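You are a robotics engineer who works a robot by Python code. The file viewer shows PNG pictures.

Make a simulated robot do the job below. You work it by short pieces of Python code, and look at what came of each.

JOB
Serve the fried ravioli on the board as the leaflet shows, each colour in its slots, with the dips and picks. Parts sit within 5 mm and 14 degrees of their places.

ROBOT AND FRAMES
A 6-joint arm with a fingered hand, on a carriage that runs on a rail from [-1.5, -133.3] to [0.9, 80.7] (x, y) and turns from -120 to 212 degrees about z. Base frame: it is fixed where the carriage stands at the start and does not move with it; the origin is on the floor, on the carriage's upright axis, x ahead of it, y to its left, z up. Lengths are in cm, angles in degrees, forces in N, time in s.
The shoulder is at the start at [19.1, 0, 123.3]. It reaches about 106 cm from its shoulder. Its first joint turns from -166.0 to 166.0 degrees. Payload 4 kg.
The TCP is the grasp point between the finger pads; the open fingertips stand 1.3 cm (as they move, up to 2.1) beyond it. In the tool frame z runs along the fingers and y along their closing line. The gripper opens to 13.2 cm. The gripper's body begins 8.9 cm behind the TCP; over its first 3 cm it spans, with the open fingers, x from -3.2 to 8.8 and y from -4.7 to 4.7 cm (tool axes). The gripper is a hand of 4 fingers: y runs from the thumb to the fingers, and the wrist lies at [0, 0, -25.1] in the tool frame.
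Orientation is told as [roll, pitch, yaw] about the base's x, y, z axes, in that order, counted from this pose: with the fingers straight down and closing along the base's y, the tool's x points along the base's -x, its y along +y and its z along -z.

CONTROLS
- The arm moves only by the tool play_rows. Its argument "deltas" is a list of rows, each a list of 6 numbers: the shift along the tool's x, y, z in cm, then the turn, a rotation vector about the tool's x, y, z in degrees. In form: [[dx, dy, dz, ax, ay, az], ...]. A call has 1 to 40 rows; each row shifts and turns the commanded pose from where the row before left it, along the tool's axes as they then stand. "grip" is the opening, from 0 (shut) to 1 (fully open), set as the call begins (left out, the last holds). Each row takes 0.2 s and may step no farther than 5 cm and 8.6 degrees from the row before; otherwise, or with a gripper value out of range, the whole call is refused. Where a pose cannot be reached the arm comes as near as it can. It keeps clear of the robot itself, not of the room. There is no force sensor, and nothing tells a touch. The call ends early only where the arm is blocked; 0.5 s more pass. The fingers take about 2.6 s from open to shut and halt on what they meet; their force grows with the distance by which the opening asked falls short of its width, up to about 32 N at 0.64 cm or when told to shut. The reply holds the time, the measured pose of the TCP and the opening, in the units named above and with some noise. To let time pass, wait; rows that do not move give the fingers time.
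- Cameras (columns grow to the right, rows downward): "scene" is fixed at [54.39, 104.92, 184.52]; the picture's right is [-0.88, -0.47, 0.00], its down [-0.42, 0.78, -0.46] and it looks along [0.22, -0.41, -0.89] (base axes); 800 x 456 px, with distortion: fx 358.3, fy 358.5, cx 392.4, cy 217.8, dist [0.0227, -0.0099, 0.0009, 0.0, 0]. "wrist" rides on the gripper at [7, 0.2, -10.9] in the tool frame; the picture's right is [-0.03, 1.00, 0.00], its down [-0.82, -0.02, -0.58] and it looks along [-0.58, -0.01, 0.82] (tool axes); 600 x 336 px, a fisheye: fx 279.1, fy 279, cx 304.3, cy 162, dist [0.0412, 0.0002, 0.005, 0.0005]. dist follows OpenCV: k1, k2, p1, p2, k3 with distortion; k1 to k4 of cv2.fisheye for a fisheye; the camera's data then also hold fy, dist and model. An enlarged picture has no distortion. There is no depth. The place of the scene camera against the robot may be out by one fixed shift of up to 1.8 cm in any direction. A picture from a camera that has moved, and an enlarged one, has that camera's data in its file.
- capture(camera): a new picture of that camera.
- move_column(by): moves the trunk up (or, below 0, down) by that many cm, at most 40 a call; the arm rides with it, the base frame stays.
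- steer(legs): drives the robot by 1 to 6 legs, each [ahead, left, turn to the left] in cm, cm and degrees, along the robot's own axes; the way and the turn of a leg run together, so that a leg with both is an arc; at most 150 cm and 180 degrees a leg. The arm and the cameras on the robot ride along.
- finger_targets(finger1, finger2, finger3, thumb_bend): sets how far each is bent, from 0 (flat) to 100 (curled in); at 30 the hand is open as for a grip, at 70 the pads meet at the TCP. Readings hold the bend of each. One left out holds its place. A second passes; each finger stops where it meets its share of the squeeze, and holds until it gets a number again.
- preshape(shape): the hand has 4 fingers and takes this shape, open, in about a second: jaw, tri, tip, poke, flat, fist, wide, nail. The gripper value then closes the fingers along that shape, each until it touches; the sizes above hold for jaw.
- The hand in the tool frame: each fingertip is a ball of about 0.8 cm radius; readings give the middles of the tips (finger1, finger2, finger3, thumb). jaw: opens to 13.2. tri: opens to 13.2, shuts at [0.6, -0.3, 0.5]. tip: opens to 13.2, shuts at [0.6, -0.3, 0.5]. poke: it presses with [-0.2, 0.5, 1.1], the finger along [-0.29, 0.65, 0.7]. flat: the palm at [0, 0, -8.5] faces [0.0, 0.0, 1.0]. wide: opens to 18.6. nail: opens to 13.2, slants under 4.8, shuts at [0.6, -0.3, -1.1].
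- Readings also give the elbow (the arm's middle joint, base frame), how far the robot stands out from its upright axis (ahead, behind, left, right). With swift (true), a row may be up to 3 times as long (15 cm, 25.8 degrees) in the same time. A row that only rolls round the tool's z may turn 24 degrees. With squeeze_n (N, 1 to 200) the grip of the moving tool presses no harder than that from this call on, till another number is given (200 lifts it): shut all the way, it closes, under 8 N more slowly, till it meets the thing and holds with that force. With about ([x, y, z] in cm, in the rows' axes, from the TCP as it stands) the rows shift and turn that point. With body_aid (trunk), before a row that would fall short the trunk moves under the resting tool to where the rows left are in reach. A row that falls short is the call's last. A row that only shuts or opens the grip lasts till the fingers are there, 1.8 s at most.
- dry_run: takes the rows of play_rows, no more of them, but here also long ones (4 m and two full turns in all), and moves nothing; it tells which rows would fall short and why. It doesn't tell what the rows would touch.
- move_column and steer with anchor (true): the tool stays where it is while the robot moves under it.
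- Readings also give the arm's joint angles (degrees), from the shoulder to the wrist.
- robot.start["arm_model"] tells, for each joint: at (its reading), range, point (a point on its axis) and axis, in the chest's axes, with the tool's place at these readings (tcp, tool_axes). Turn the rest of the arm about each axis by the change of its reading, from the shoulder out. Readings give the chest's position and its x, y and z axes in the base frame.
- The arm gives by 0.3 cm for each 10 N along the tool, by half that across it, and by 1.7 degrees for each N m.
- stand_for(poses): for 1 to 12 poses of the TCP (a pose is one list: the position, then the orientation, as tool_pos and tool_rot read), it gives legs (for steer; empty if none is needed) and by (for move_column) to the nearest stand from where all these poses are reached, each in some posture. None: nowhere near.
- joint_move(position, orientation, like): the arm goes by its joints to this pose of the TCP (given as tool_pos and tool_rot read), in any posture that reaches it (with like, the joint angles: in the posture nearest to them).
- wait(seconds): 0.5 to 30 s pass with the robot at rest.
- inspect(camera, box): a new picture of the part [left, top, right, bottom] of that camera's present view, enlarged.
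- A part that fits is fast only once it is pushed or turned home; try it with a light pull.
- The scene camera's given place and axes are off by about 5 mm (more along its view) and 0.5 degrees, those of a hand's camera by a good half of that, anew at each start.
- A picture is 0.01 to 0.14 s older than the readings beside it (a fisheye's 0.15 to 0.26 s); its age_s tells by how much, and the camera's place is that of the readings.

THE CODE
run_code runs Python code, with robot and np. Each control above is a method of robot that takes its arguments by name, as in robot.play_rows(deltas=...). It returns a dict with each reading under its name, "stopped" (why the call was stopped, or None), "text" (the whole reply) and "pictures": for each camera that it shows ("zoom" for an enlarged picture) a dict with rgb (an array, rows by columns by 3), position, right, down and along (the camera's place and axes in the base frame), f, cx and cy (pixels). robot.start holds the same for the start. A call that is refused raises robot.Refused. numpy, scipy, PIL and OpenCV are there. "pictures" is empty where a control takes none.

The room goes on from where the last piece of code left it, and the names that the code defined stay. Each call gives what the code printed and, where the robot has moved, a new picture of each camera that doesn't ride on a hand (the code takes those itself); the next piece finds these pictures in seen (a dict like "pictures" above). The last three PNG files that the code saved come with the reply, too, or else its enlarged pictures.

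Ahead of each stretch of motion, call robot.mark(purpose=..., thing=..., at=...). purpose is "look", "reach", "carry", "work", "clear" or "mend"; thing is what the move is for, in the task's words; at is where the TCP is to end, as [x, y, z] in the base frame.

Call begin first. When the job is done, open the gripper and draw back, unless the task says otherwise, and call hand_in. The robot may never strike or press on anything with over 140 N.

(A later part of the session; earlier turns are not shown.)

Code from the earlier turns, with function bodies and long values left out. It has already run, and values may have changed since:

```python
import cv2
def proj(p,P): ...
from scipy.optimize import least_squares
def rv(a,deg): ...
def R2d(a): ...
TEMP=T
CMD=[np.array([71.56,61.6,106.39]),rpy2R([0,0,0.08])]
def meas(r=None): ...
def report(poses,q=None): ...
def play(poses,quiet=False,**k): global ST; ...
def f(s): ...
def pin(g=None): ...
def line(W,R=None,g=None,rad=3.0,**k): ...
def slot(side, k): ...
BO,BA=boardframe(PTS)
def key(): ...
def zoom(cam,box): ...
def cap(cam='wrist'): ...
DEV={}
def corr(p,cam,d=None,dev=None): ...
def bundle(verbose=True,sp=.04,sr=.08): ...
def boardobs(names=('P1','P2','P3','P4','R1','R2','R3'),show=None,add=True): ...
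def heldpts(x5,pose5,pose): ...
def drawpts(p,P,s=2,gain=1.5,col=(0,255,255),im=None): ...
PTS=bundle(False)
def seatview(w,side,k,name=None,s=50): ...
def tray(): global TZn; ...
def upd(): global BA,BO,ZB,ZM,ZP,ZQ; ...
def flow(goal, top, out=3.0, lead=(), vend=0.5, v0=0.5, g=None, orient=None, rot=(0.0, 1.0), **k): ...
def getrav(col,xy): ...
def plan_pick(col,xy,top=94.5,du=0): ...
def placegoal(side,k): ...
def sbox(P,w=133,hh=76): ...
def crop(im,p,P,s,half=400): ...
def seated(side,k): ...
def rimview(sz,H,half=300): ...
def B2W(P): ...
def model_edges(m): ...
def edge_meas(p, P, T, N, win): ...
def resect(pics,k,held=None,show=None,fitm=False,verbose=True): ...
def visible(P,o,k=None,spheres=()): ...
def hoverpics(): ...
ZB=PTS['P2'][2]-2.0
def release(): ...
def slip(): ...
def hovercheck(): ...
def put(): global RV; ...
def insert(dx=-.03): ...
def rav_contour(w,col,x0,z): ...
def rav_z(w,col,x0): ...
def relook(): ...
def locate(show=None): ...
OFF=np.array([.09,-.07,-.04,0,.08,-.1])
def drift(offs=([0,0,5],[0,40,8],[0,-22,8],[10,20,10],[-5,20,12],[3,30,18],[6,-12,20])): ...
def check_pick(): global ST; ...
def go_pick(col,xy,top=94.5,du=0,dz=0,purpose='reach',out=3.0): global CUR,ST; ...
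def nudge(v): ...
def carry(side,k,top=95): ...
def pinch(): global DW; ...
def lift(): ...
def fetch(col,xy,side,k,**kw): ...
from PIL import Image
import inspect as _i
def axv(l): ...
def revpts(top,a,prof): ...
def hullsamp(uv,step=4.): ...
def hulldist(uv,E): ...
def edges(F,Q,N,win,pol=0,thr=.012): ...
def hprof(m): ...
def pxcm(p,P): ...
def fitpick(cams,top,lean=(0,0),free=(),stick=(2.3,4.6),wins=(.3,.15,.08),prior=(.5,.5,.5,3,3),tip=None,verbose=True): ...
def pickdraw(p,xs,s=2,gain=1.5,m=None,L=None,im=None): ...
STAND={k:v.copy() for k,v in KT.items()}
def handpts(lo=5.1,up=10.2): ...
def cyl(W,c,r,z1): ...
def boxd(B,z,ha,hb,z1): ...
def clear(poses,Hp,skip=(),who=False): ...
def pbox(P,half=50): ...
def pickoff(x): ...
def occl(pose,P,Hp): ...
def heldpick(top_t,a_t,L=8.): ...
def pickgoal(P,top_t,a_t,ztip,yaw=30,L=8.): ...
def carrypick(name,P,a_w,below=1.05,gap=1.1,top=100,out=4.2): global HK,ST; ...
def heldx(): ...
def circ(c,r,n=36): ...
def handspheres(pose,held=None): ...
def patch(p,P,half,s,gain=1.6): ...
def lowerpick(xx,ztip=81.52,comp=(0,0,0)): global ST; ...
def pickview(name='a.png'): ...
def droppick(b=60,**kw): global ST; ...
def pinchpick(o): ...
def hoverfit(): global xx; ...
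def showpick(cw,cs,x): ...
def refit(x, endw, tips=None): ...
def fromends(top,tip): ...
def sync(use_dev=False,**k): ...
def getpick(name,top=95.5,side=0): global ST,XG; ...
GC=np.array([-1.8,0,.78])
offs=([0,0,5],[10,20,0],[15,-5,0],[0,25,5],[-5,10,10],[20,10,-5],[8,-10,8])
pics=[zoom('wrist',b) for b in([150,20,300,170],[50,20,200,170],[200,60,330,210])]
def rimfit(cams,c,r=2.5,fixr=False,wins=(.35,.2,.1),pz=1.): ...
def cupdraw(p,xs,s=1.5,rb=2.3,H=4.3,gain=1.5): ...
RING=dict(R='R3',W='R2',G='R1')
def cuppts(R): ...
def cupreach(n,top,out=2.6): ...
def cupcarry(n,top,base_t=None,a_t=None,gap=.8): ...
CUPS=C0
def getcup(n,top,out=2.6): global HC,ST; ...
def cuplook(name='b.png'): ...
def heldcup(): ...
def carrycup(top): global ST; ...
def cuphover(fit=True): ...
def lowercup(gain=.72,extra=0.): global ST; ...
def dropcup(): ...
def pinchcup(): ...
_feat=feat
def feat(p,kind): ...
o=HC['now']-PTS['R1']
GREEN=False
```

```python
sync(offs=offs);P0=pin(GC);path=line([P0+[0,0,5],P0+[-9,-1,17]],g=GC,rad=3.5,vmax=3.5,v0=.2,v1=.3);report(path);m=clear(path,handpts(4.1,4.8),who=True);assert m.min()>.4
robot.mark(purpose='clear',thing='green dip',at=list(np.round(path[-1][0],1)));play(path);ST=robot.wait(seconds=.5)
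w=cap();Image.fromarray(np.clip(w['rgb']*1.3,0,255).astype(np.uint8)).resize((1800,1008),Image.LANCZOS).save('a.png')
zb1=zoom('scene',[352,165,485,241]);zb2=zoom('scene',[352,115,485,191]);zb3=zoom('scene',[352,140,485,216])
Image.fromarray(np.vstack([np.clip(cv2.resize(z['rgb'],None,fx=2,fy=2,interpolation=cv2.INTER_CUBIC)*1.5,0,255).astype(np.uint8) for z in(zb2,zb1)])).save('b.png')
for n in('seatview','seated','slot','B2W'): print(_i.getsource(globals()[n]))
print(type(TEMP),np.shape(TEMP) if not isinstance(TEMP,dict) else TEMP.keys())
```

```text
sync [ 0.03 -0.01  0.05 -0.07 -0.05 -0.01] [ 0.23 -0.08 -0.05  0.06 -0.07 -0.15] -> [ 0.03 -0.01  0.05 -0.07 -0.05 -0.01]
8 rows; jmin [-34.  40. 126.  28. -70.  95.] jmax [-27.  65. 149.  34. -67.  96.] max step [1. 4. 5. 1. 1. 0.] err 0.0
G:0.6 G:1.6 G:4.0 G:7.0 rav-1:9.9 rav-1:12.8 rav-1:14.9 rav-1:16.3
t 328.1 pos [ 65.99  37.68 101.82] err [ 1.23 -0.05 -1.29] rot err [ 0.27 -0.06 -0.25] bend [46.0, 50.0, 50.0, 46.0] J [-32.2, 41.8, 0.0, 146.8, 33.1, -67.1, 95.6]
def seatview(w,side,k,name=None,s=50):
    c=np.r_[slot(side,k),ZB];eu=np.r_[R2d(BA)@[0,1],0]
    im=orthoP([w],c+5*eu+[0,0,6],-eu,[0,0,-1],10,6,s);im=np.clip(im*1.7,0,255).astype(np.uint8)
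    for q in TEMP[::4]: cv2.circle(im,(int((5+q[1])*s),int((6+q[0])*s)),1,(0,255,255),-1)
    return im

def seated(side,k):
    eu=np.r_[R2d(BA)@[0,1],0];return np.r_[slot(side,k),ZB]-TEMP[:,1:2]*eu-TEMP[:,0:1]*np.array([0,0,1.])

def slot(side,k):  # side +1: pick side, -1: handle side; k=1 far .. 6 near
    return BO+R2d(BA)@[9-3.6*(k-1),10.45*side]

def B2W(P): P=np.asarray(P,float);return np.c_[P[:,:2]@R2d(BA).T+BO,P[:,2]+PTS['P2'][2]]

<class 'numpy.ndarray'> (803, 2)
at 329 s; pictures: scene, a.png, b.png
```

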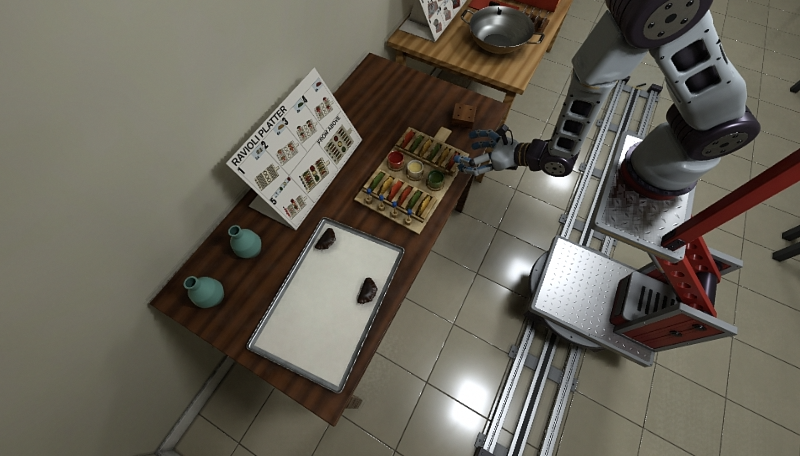

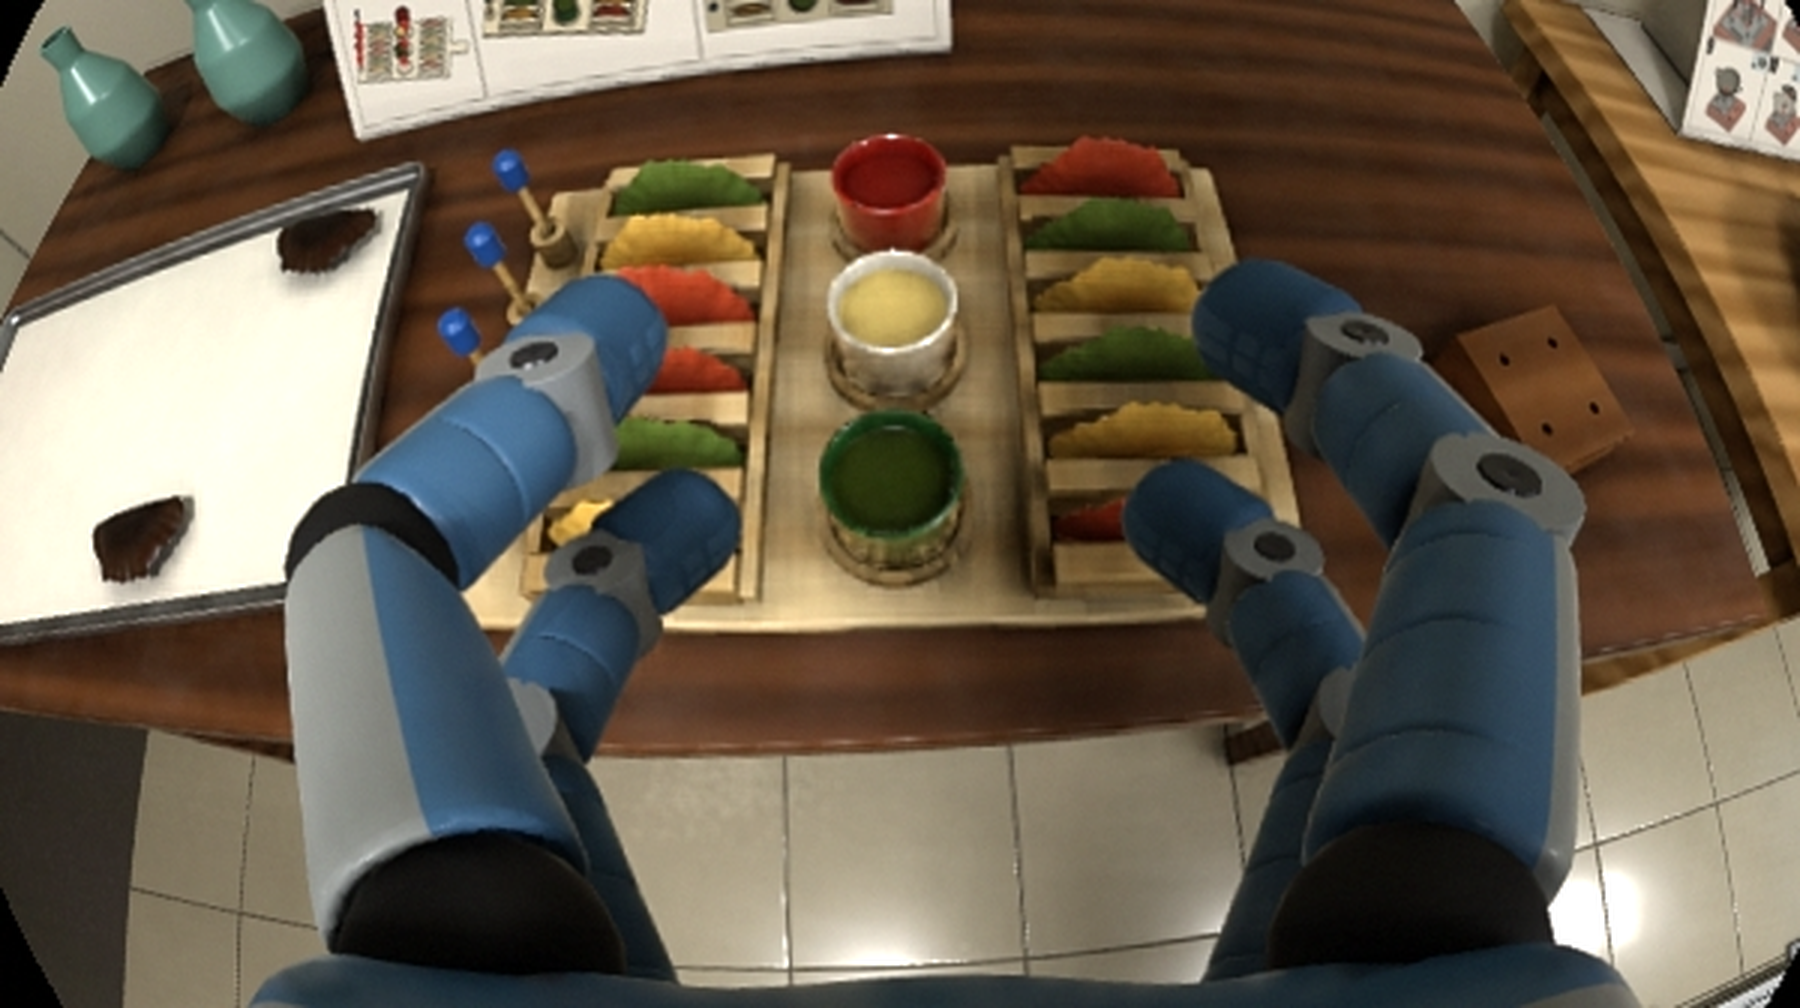

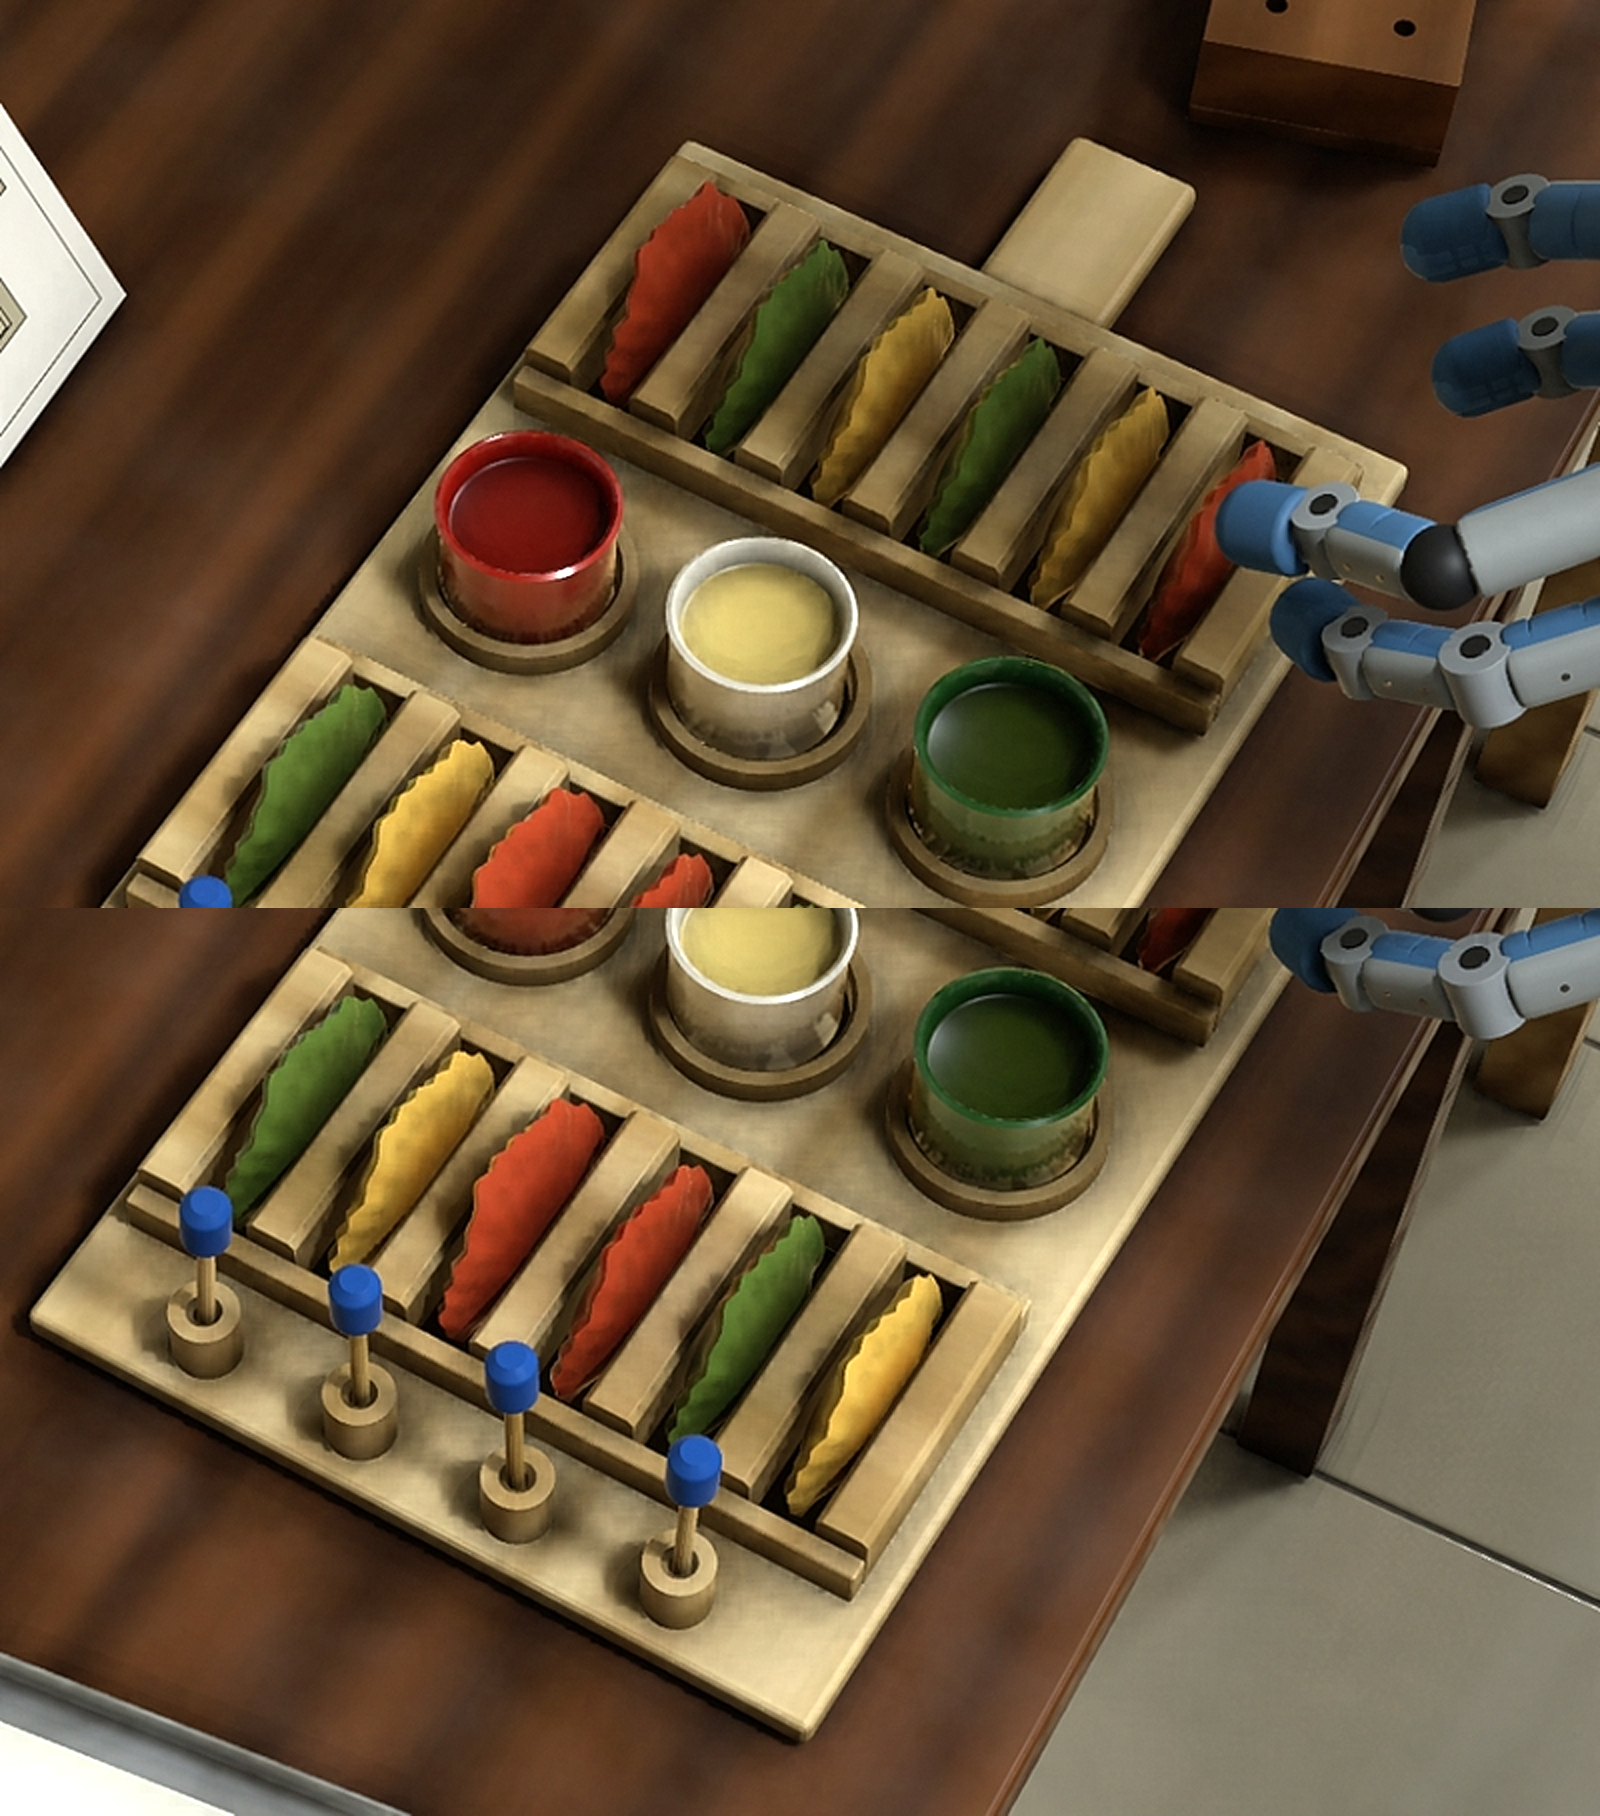

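```python
p,R=meas();CMD[:]=[p-OFF[:3],R];k=key();DEV[k]=np.zeros(6)
WZ={s:[zoom('wrist',b) for b in bs] for s,bs in{1:([185,35,270,120],[175,100,260,185]),-1:([330,35,415,120],[335,100,420,185])}.items()}
DEV[k]=resect(WZ[1]+WZ[-1]+[zoom('wrist',[230,40,370,215])],k,None,far=45)[0]
ea=np.r_[R2d(BA)@[1,0],0];eb=np.r_[R2d(BA)@[0,1],0]
def ravpts(side,kk,x=np.zeros(6),T=None):
    T=TEMP if T is None else T;L=np.stack([0*T[:,0],-T[:,1],-T[:,0]-2.0],1)
    L=L@(rv([0,0,1],x[5])@rv([1,0,0],x[4])@rv([0,1,0],x[3])).T+x[:3]+[0,0,2.]
    return np.r_[slot(side,kk),ZB]+L[:,:1]*ea+L[:,1:2]*eb+L[:,2:]*[0,0,1.]
TC=TEMP[-TEMP[:,0]>1.5];print(TEMP.min(0),TEMP.max(0))
ims=[]
for s in(1,-1):
    c=corr(WZ[s][0],'w');ims.append(drawpts(c,np.vstack([ravpts(s,kk,T=TC[::6]) for kk in range(1,7)]),1.5,1.3))
Image.fromarray(np.hstack(ims)).save('a.png')
c1=corr(zb1,'s');c2=corr(zb2,'s')
A=drawpts(c1,np.vstack([ravpts(1,kk,T=TC[::10]) for kk in range(1,7)]),4,1.6)[120:1300,350:2100];B=drawpts(c2,np.vstack([ravpts(-1,kk,T=TC[::10]) for kk in range(1,7)]),4,1.6)[280:1400,1000:2750]
Image.fromarray(A).save('b.png');Image.fromarray(B).save('c.png')
```

```text
resect 78 [ 0.11 -0.05 -0.05 -0.18 -0.15 -0.01] sd [0.03 0.03 0.04] n 255 med 0.017 {}
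[-4.57 -4.11] [0.04 4.11]
at 329 s; pictures: a.png, b.png, c.png
```

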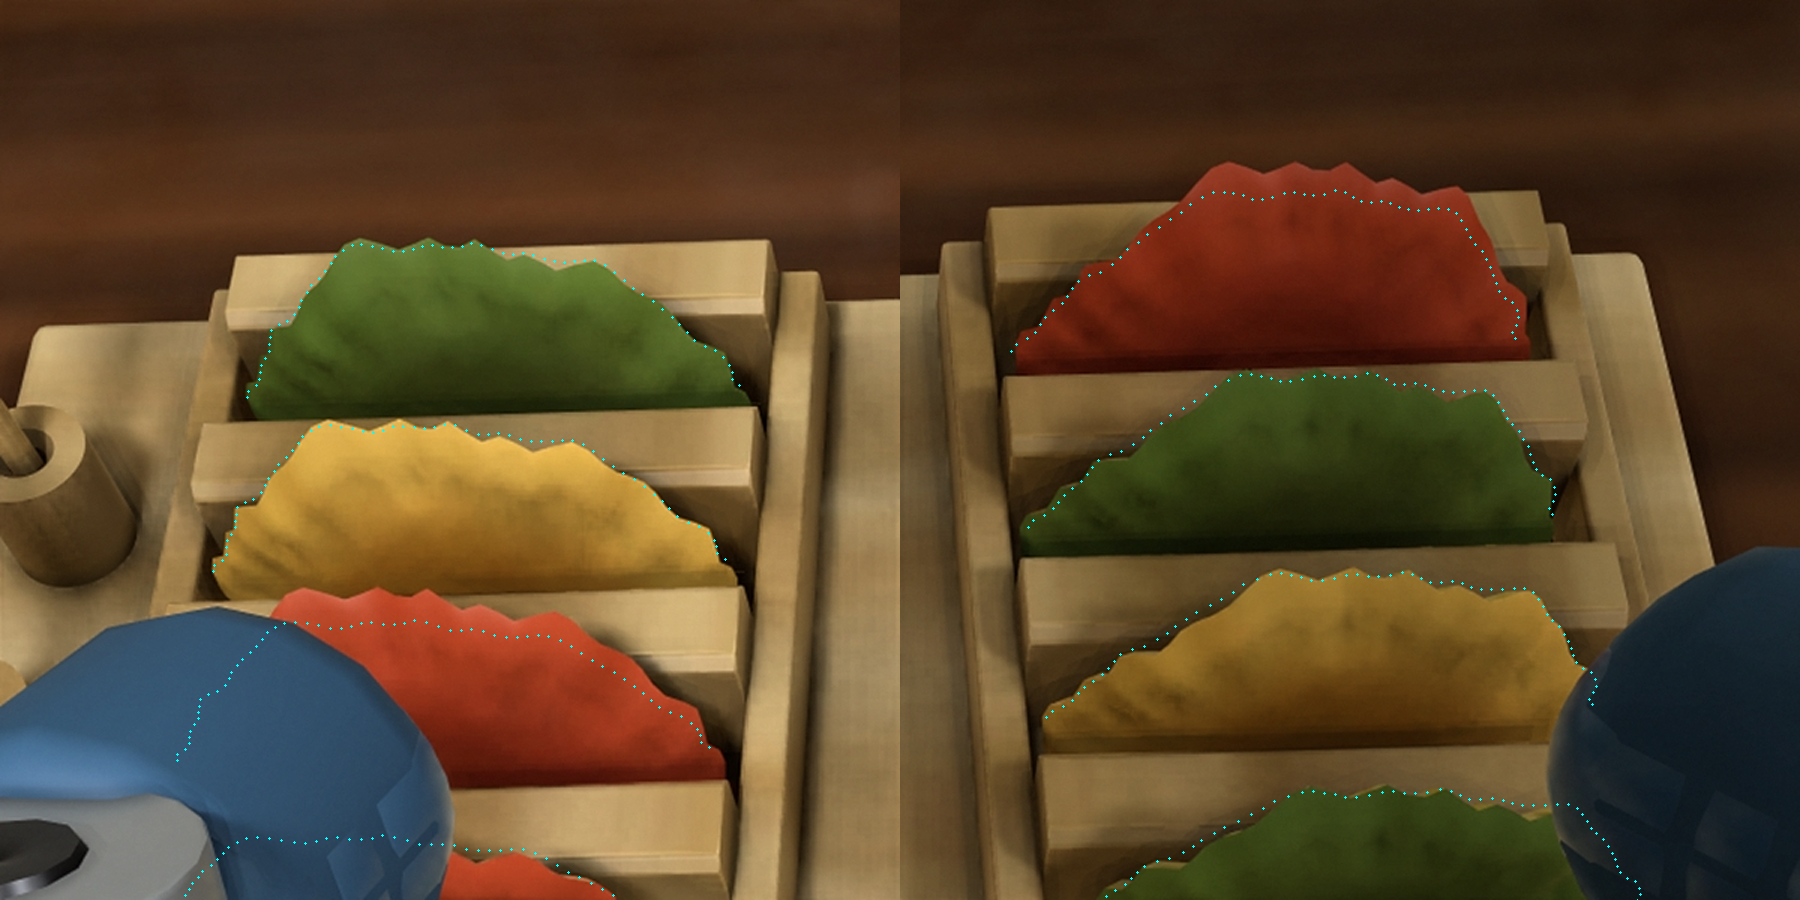

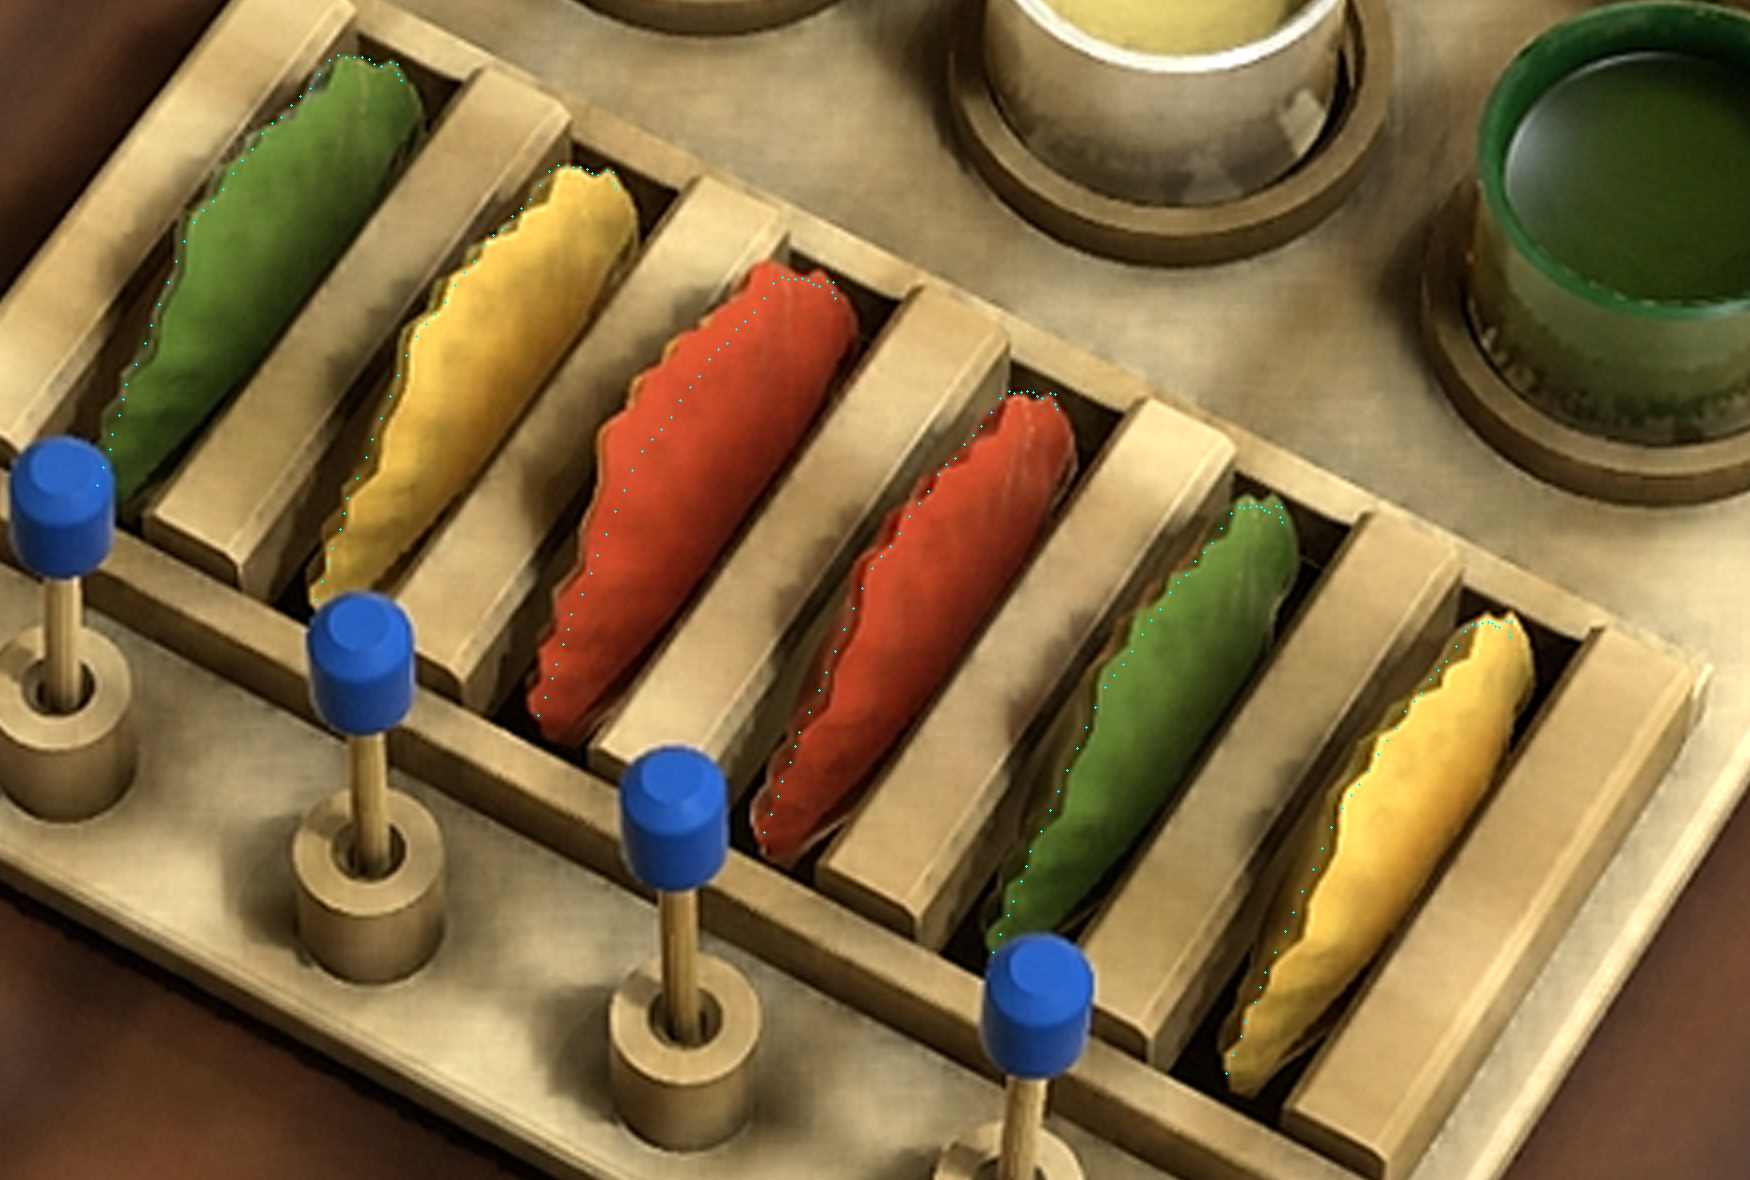

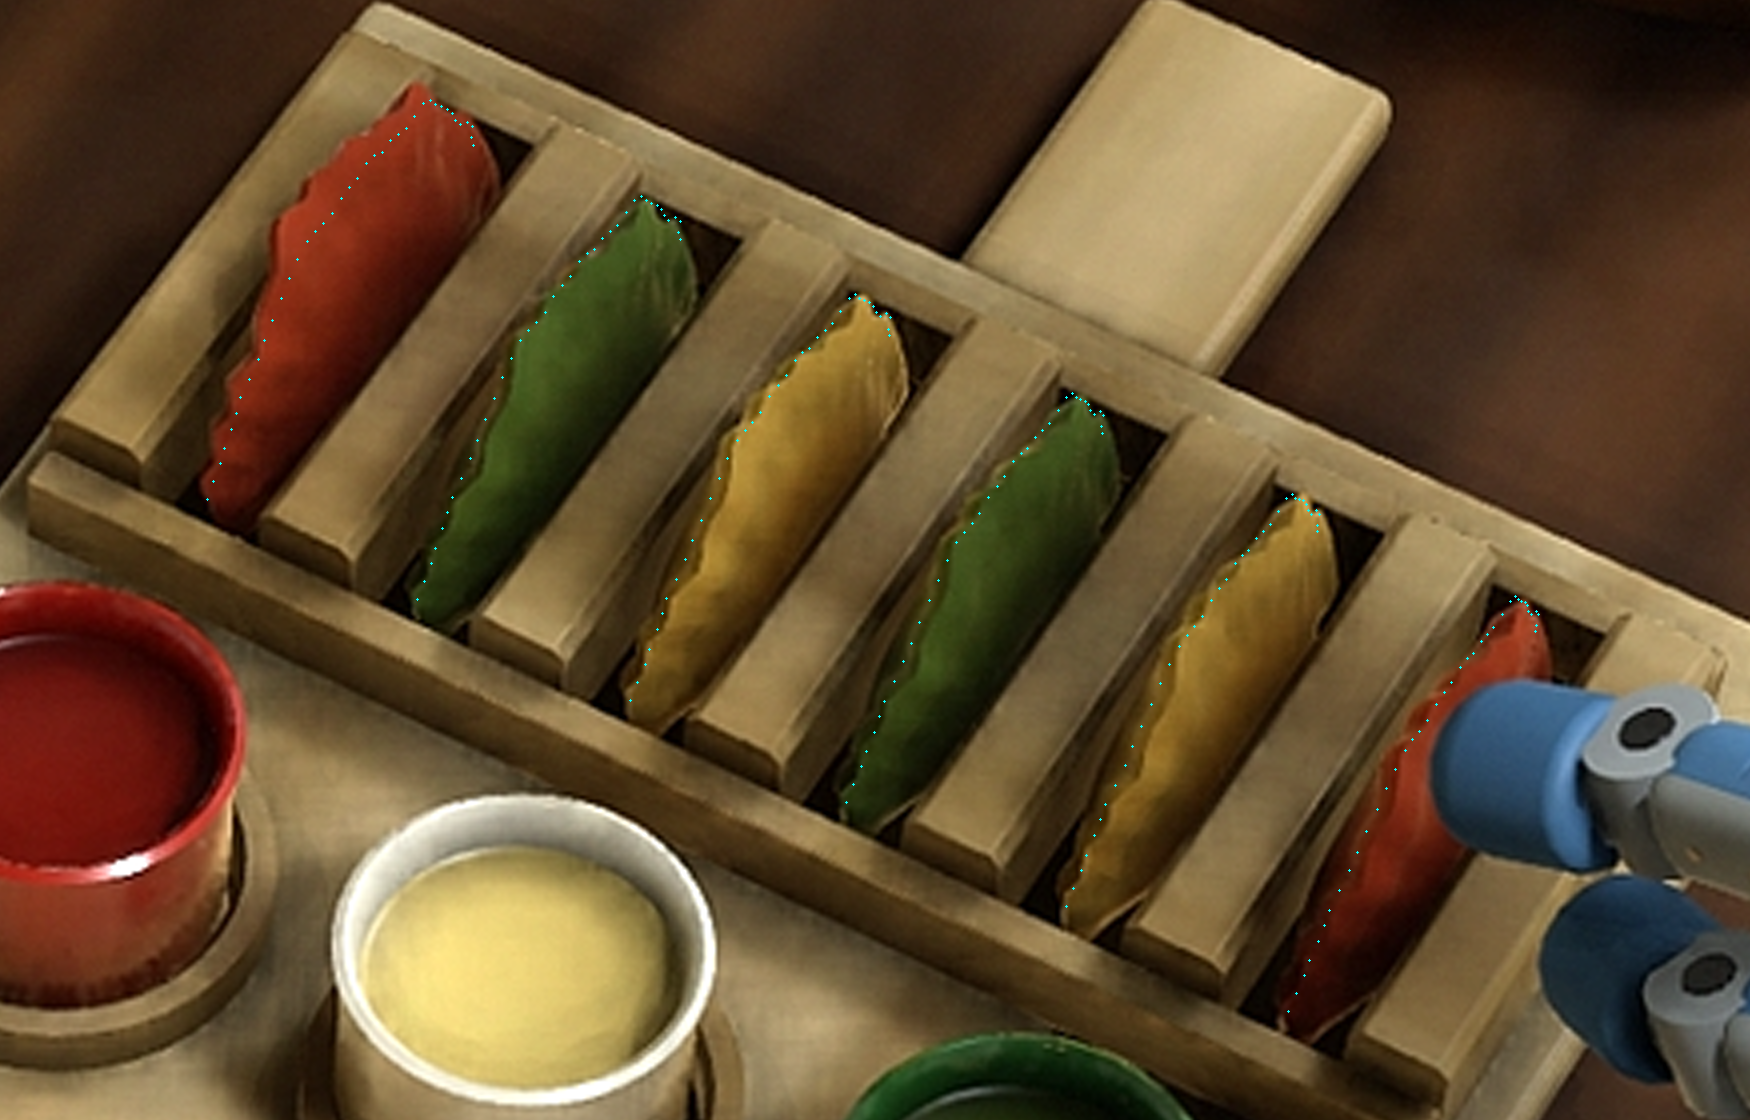

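```python
def redf(p):
    g=cv2.GaussianBlur(p['rgb'].astype(np.float32),(0,0),.7);return ((g[...,0]-g[...,1])/(g[...,0]+g[...,1]+10))[...,None]*2
TS=cv2.GaussianBlur(np.vstack([TEMP[-20:],TEMP,TEMP[:20]]),(1,9),0)[20:-20]
def fitrav(side,kk,views,x0,show=None,zmin=1.2):
    x=np.array(x0,float);idx=np.where(-TEMP[:,0]>zmin)[0][::2]
    for win in(.4,.25,.15,.1):
        M=[]
        for p,sel in views:
            W=ravpts(side,kk,x,TS);uv=proj(p,W);T=np.roll(uv,-6,0)-np.roll(uv,6,0);T/=np.linalg.norm(T,axis=1,keepdims=True);N=np.stack([T[:,1],-T[:,0]],1)
            if ((uv-uv.mean(0))*N).sum(1)[idx].mean()<0:N=-N
            ii=idx[sel(TEMP[idx])];sc=pxcm(p,W.mean(0));E,w,ok=edges(redf(p),uv[ii],N[ii],win*sc,pol=-1,thr=.04);M.append((p,ii[ok],E,N[ii][ok],w,sc))
        def f(x,det=False):
            W=ravpts(side,kk,x,TS);r=[((proj(p,W[ii])-E)*N).sum(1)/sc*(1 if det else w) for p,ii,E,N,w,sc in M]
            return r if det else np.r_[np.concatenate(r)/.05,x[2]/.3,x[4]/4,x[5]/4]
        s=least_squares(f,x,loss='soft_l1',x_scale=[.1,.1,.1,1,1,1]);x=s.x
    sd=np.sqrt(np.diag(np.linalg.pinv(s.jac.T@s.jac)));print((side,kk),'da,db,dz',x[:3],'lean,pitch,yaw',x[3:],'sd',sd,[(len(r),round(float(np.median(abs(r))),3)) for r in f(x,True)])
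    ims=[]
    for p,sel in views:
        W=ravpts(side,kk,x,TEMP);sc=pxcm(p,W.mean(0));s_=60/sc;im=drawpts(p,W[::6],s_,1.4);im=cv2.copyMakeBorder(im,300,300,300,300,cv2.BORDER_CONSTANT);u,v=(proj(p,W.mean(0))[0]*s_).astype(int)+300;ims.append(im[v-300:v+300,u-300:u+300])
    return x,np.hstack(ims)
al=lambda T:np.ones(len(T),bool)
p67=[corr(p,'w') for p in pics];print([p['k'] for p in pics])
xr,i1=fitrav(-1,1,[(corr(WZ[-1][0],'w'),al),(c2,lambda T:(-T[:,0]>1.8)|(T[:,1]<0)),(p67[0],al)],[.1,0,0,8,0,0])
xl,i2=fitrav(1,3,[(corr(WZ[1][0],'w'),lambda T:T[:,1]>-1.8),(c1,lambda T:(-T[:,0]>1.8)|(T[:,1]<0)),(p67[1],al)],[.1,0,0,8,0,0])
Image.fromarray(np.vstack([i1,i2])).save('a.png')
```

```text
[67, 67, 67]
(-1, 1) da,db,dz [ 0.11 -0.12  0.13] lean,pitch,yaw [ 7.08  1.11 -0.74] sd [0.01 0.01 0.01 0.28 0.22 0.12] [(178, 0.032), (154, 0.038), (184, 0.025)]
(1, 3) da,db,dz [ 0.25 -0.02  0.17] lean,pitch,yaw [3.63 6.35 1.64] sd [0.01 0.01 0.01 0.27 0.35 0.1 ] [(117, 0.031), (138, 0.033), (159, 0.042)]
at 329 s; pictures: a.png
```

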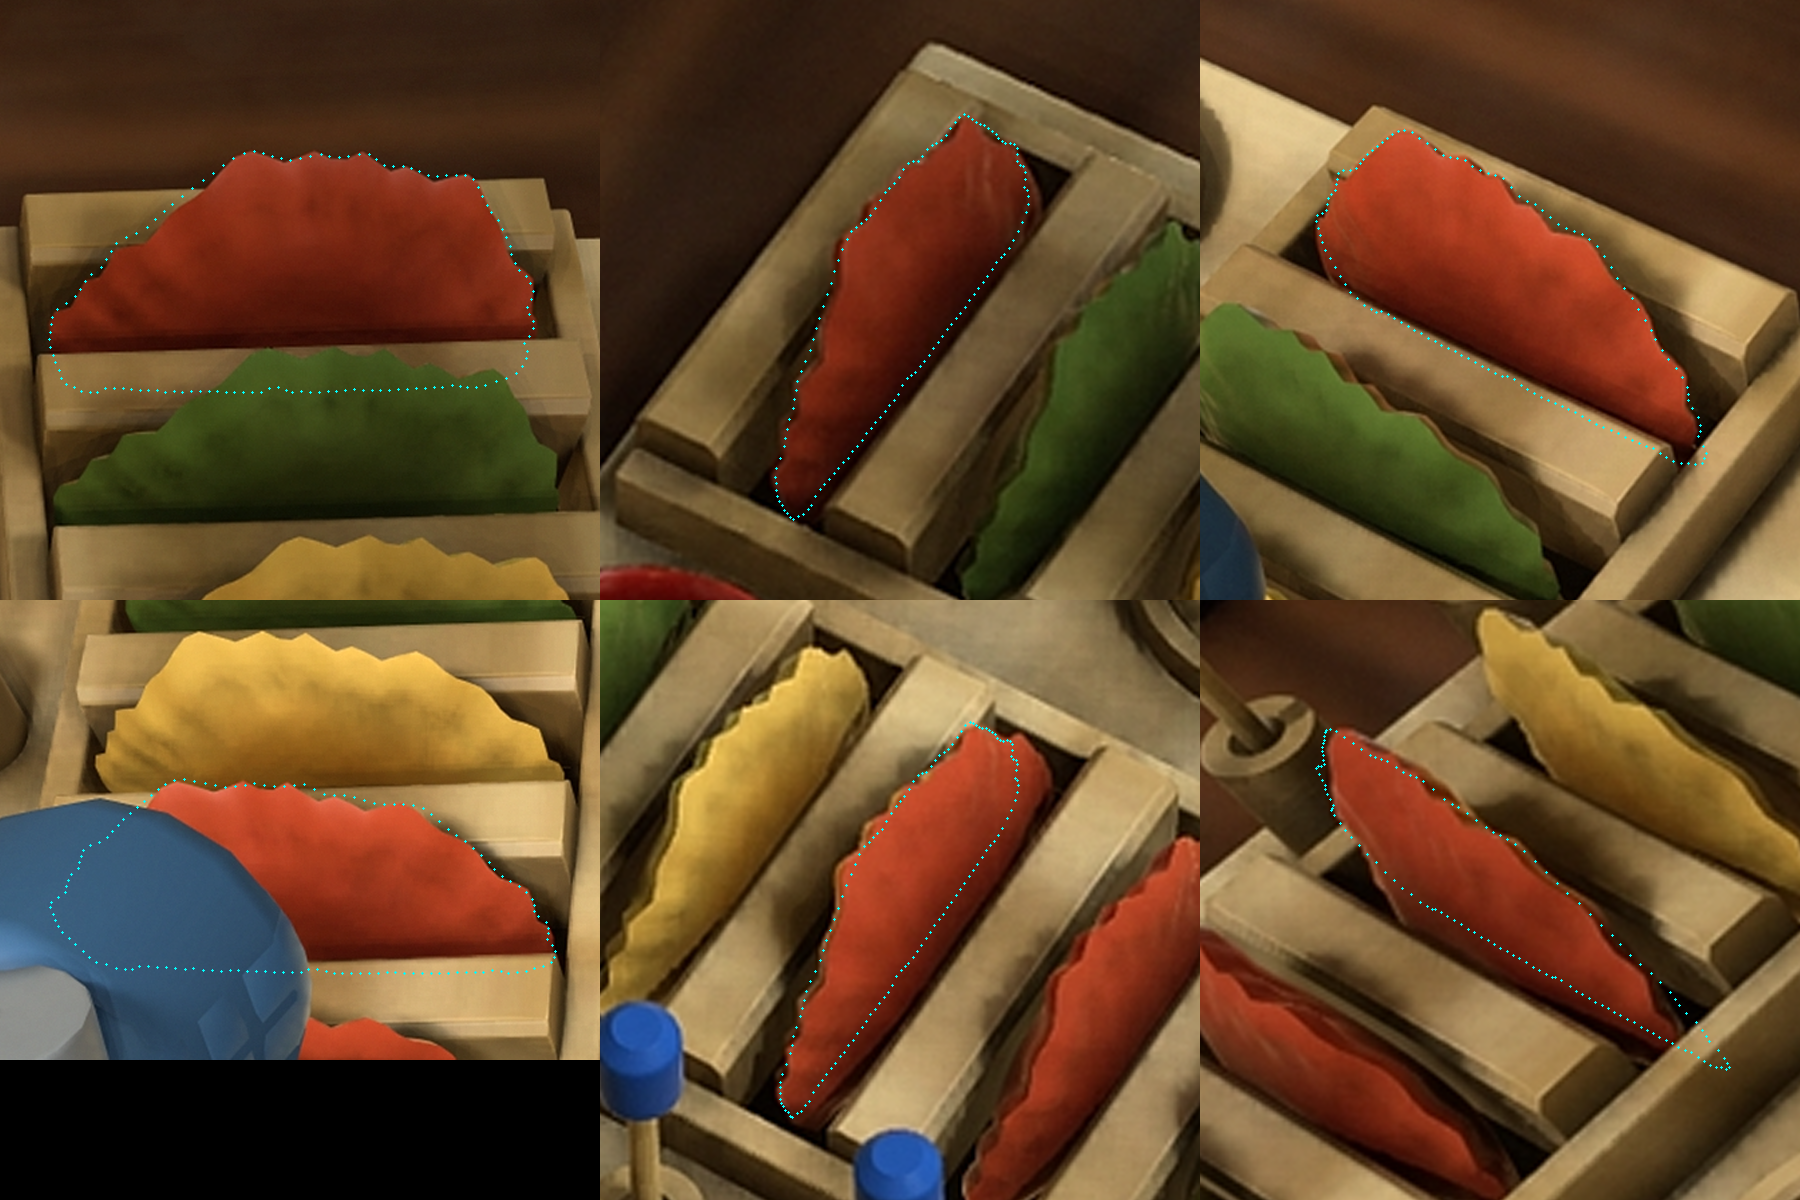

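```python
src=_i.getsource(fitrav).replace("x[2]/.3,x[4]/4,x[5]/4","x[2]/.3,x[4]/.08,x[5]/.3").replace("s_=60/sc","s_=66/sc");exec(src)
xl,i2=fitrav(1,3,[(corr(WZ[1][0],'w'),lambda T:T[:,1]>-1.6),(c1,lambda T:(-T[:,0]>2.0)|(T[:,1]<0)),(p67[1],lambda T:(-T[:,0]>3.3)|(T[:,1]<-2))],[.15,0,.1,8,0,0])
xr,i1=fitrav(-1,1,[(corr(WZ[-1][0],'w'),al),(c2,lambda T:(-T[:,0]>1.8)|(T[:,1]<0)),(p67[0],al)],[.1,-.1,0.1,8,0,0])
Image.fromarray(np.vstack([i2,i1])).save('a.png')
c3=corr(zb3,'s');wc=corr(zoom('wrist',[230,35,370,200]),'w')
for n in 'RWG':
    GREEN=n=='G';x=rimfit([c3,wc],CUPS[n]+[0,0,4.0],2.7,fixr=True,wins=(.15,.08),pz=.3);print(n,'off ring',x[:2]-PTS[RING[n]][:2],'base z',round(x[2]-4.05,2))
GREEN=False;ims=[]
for P in('P1','P2','P3','P4'):
    cams=[c1,p67[1] if P!='P1' else corr(pics[1],'w')];x,_=fitpick(cams,STAND['k'+P],(0,0),stick=[(3.2,5.3),(2.8,5.3)],wins=(.4,.2,.1),prior=(.5,.5,.3,5,5),verbose=False);d=x[:2]-PTS[P][:2]
    print(P,'top off',d,'z %.2f'%x[2],'lean %.1f'%np.degrees(np.arctan(np.linalg.norm(d)/7.0)))
```

```text
(1, 3) da,db,dz [0.22 0.09 0.27] lean,pitch,yaw [ 5.65 -0.02  0.13] sd [0.01 0.01 0.01 0.29 0.08 0.14] [(84, 0.041), (149, 0.035), (132, 0.05)]
(-1, 1) da,db,dz [ 0.13 -0.11  0.13] lean,pitch,yaw [ 6.79  0.55 -0.66] sd [0.01 0.01 0.01 0.29 0.22 0.13] [(179, 0.034), (156, 0.041), (196, 0.033)]
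rim [89.15 38.09 85.45  2.7 ] n 139 med 0.016
R off ring [-0.06  0.1 ] base z 81.4
rim [81.59 38.3  85.44  2.7 ] n 147 med 0.007
W off ring [ 0.16 -0.06] base z 81.39
rim [73.62 38.71 85.5   2.7 ] n 158 med 0.008
G off ring [-0.   -0.01] base z 81.45
P1 top off [-0.04 -0.2 ] z 89.18 lean 1.6
P2 top off [ 0.27 -0.19] z 89.19 lean 2.6
P3 top off [ 0.07 -0.08] z 89.20 lean 0.9
P4 top off [-0.47 -0.03] z 89.29 lean 3.9
at 329 s; pictures: a.png
```

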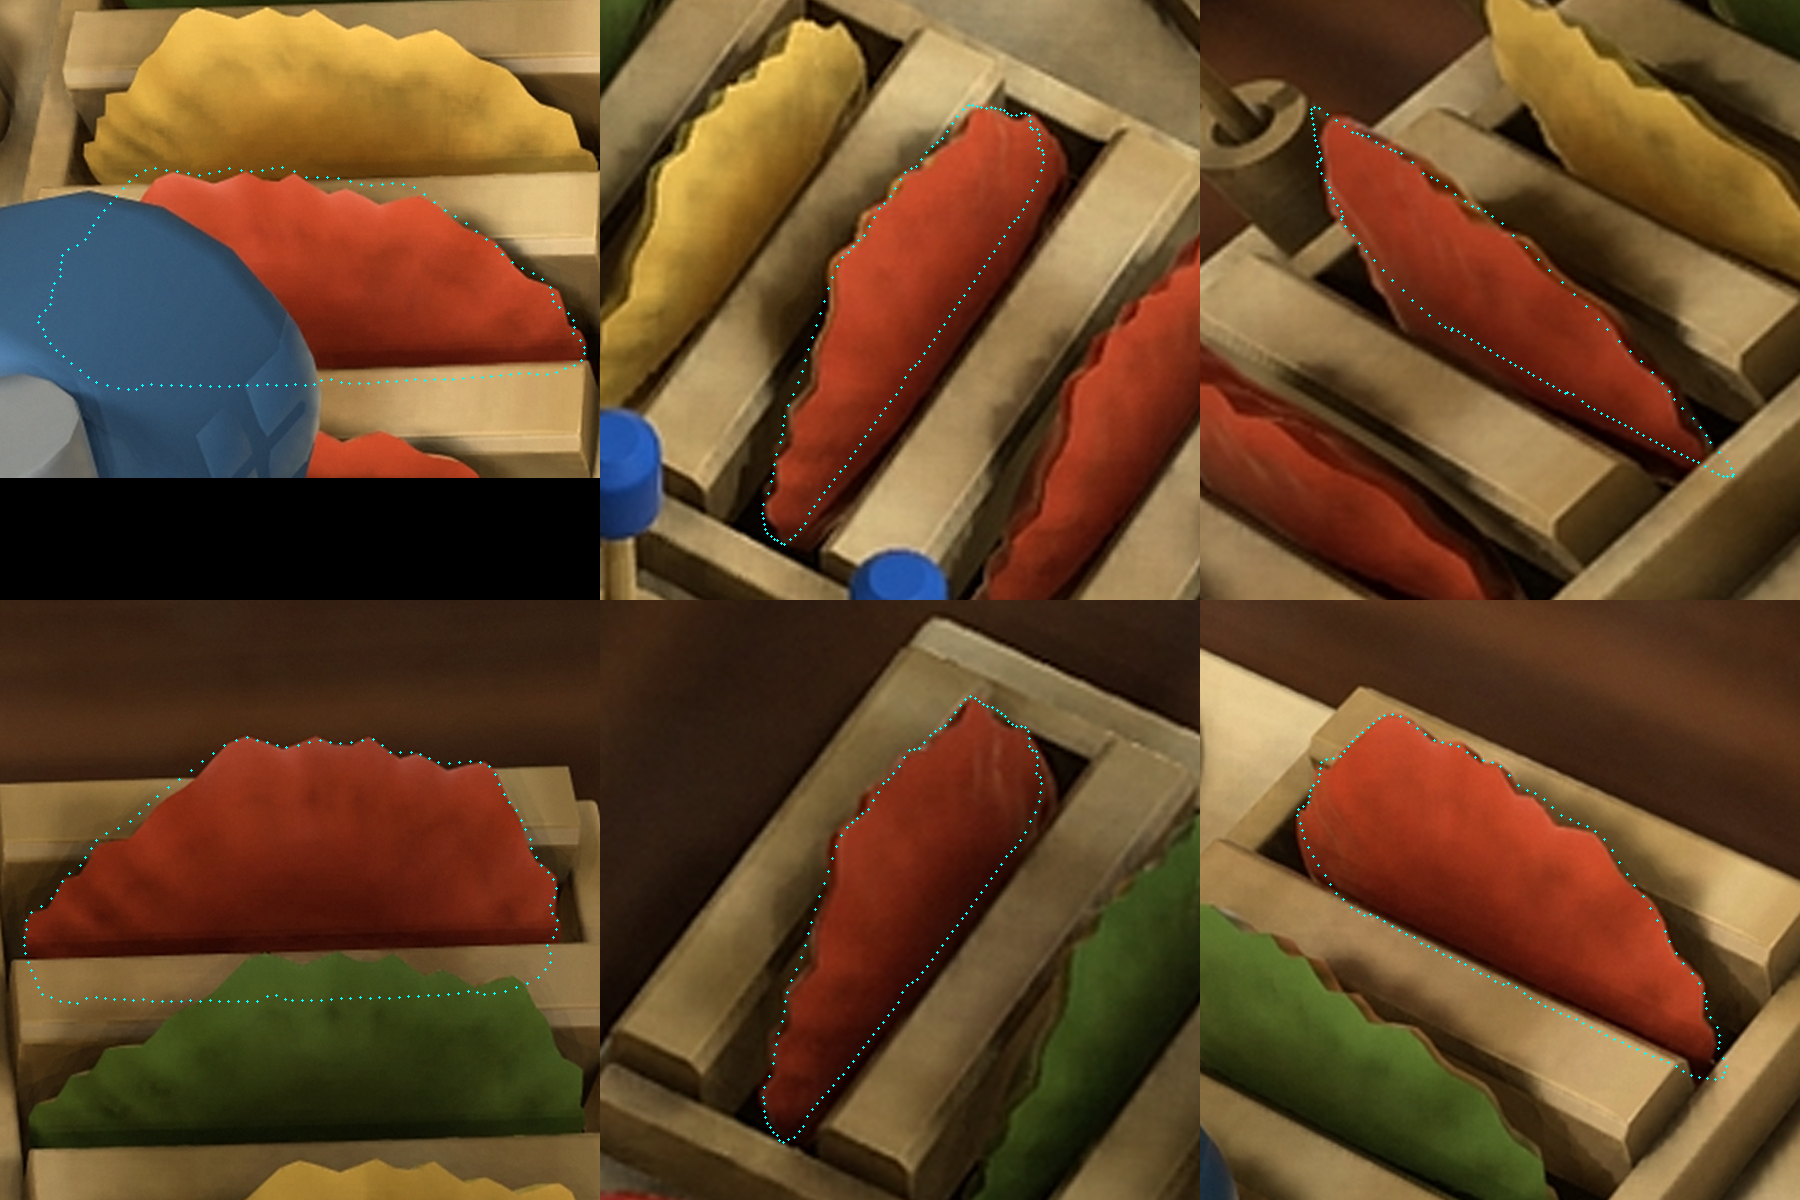

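```python
cwL=corr(zoom('wrist',[208,72,264,128]),'w')
def vtx(side,kk,x,ids): return ravpts(side,kk,x,TEMP[ids])
A=cv2.resize(np.clip(cwL['rgb']*1.2,0,255).astype(np.uint8),None,fx=2,fy=2,interpolation=cv2.INTER_CUBIC)
A=drawpts(cwL,np.vstack([ravpts(1,2,T=TC[::4]),ravpts(1,3,np.array([.16,-.12,.12,8,0,0]),T=TC[::4])]),2,im=A);Image.fromarray(A).save('a.png')
ims=[]
for p in(c1,p67[1]):
    W=np.vstack([ravpts(1,2,T=TC[::5]),ravpts(1,3,np.array([.16,-.12,.12,8,0,0]),T=TEMP[::5])]);sc=pxcm(p,W.mean(0));s_=90/sc;im=drawpts(p,W,s_,1.4);im=cv2.copyMakeBorder(im,500,500,500,500,cv2.BORDER_CONSTANT);u,v=(proj(p,W.mean(0))[0]*s_).astype(int)+500;ims.append(im[v-480:v+480,u-480:u+480])
Image.fromarray(np.hstack(ims)).save('b.png')
```

```text
at 329 s; pictures: a.png, b.png
```

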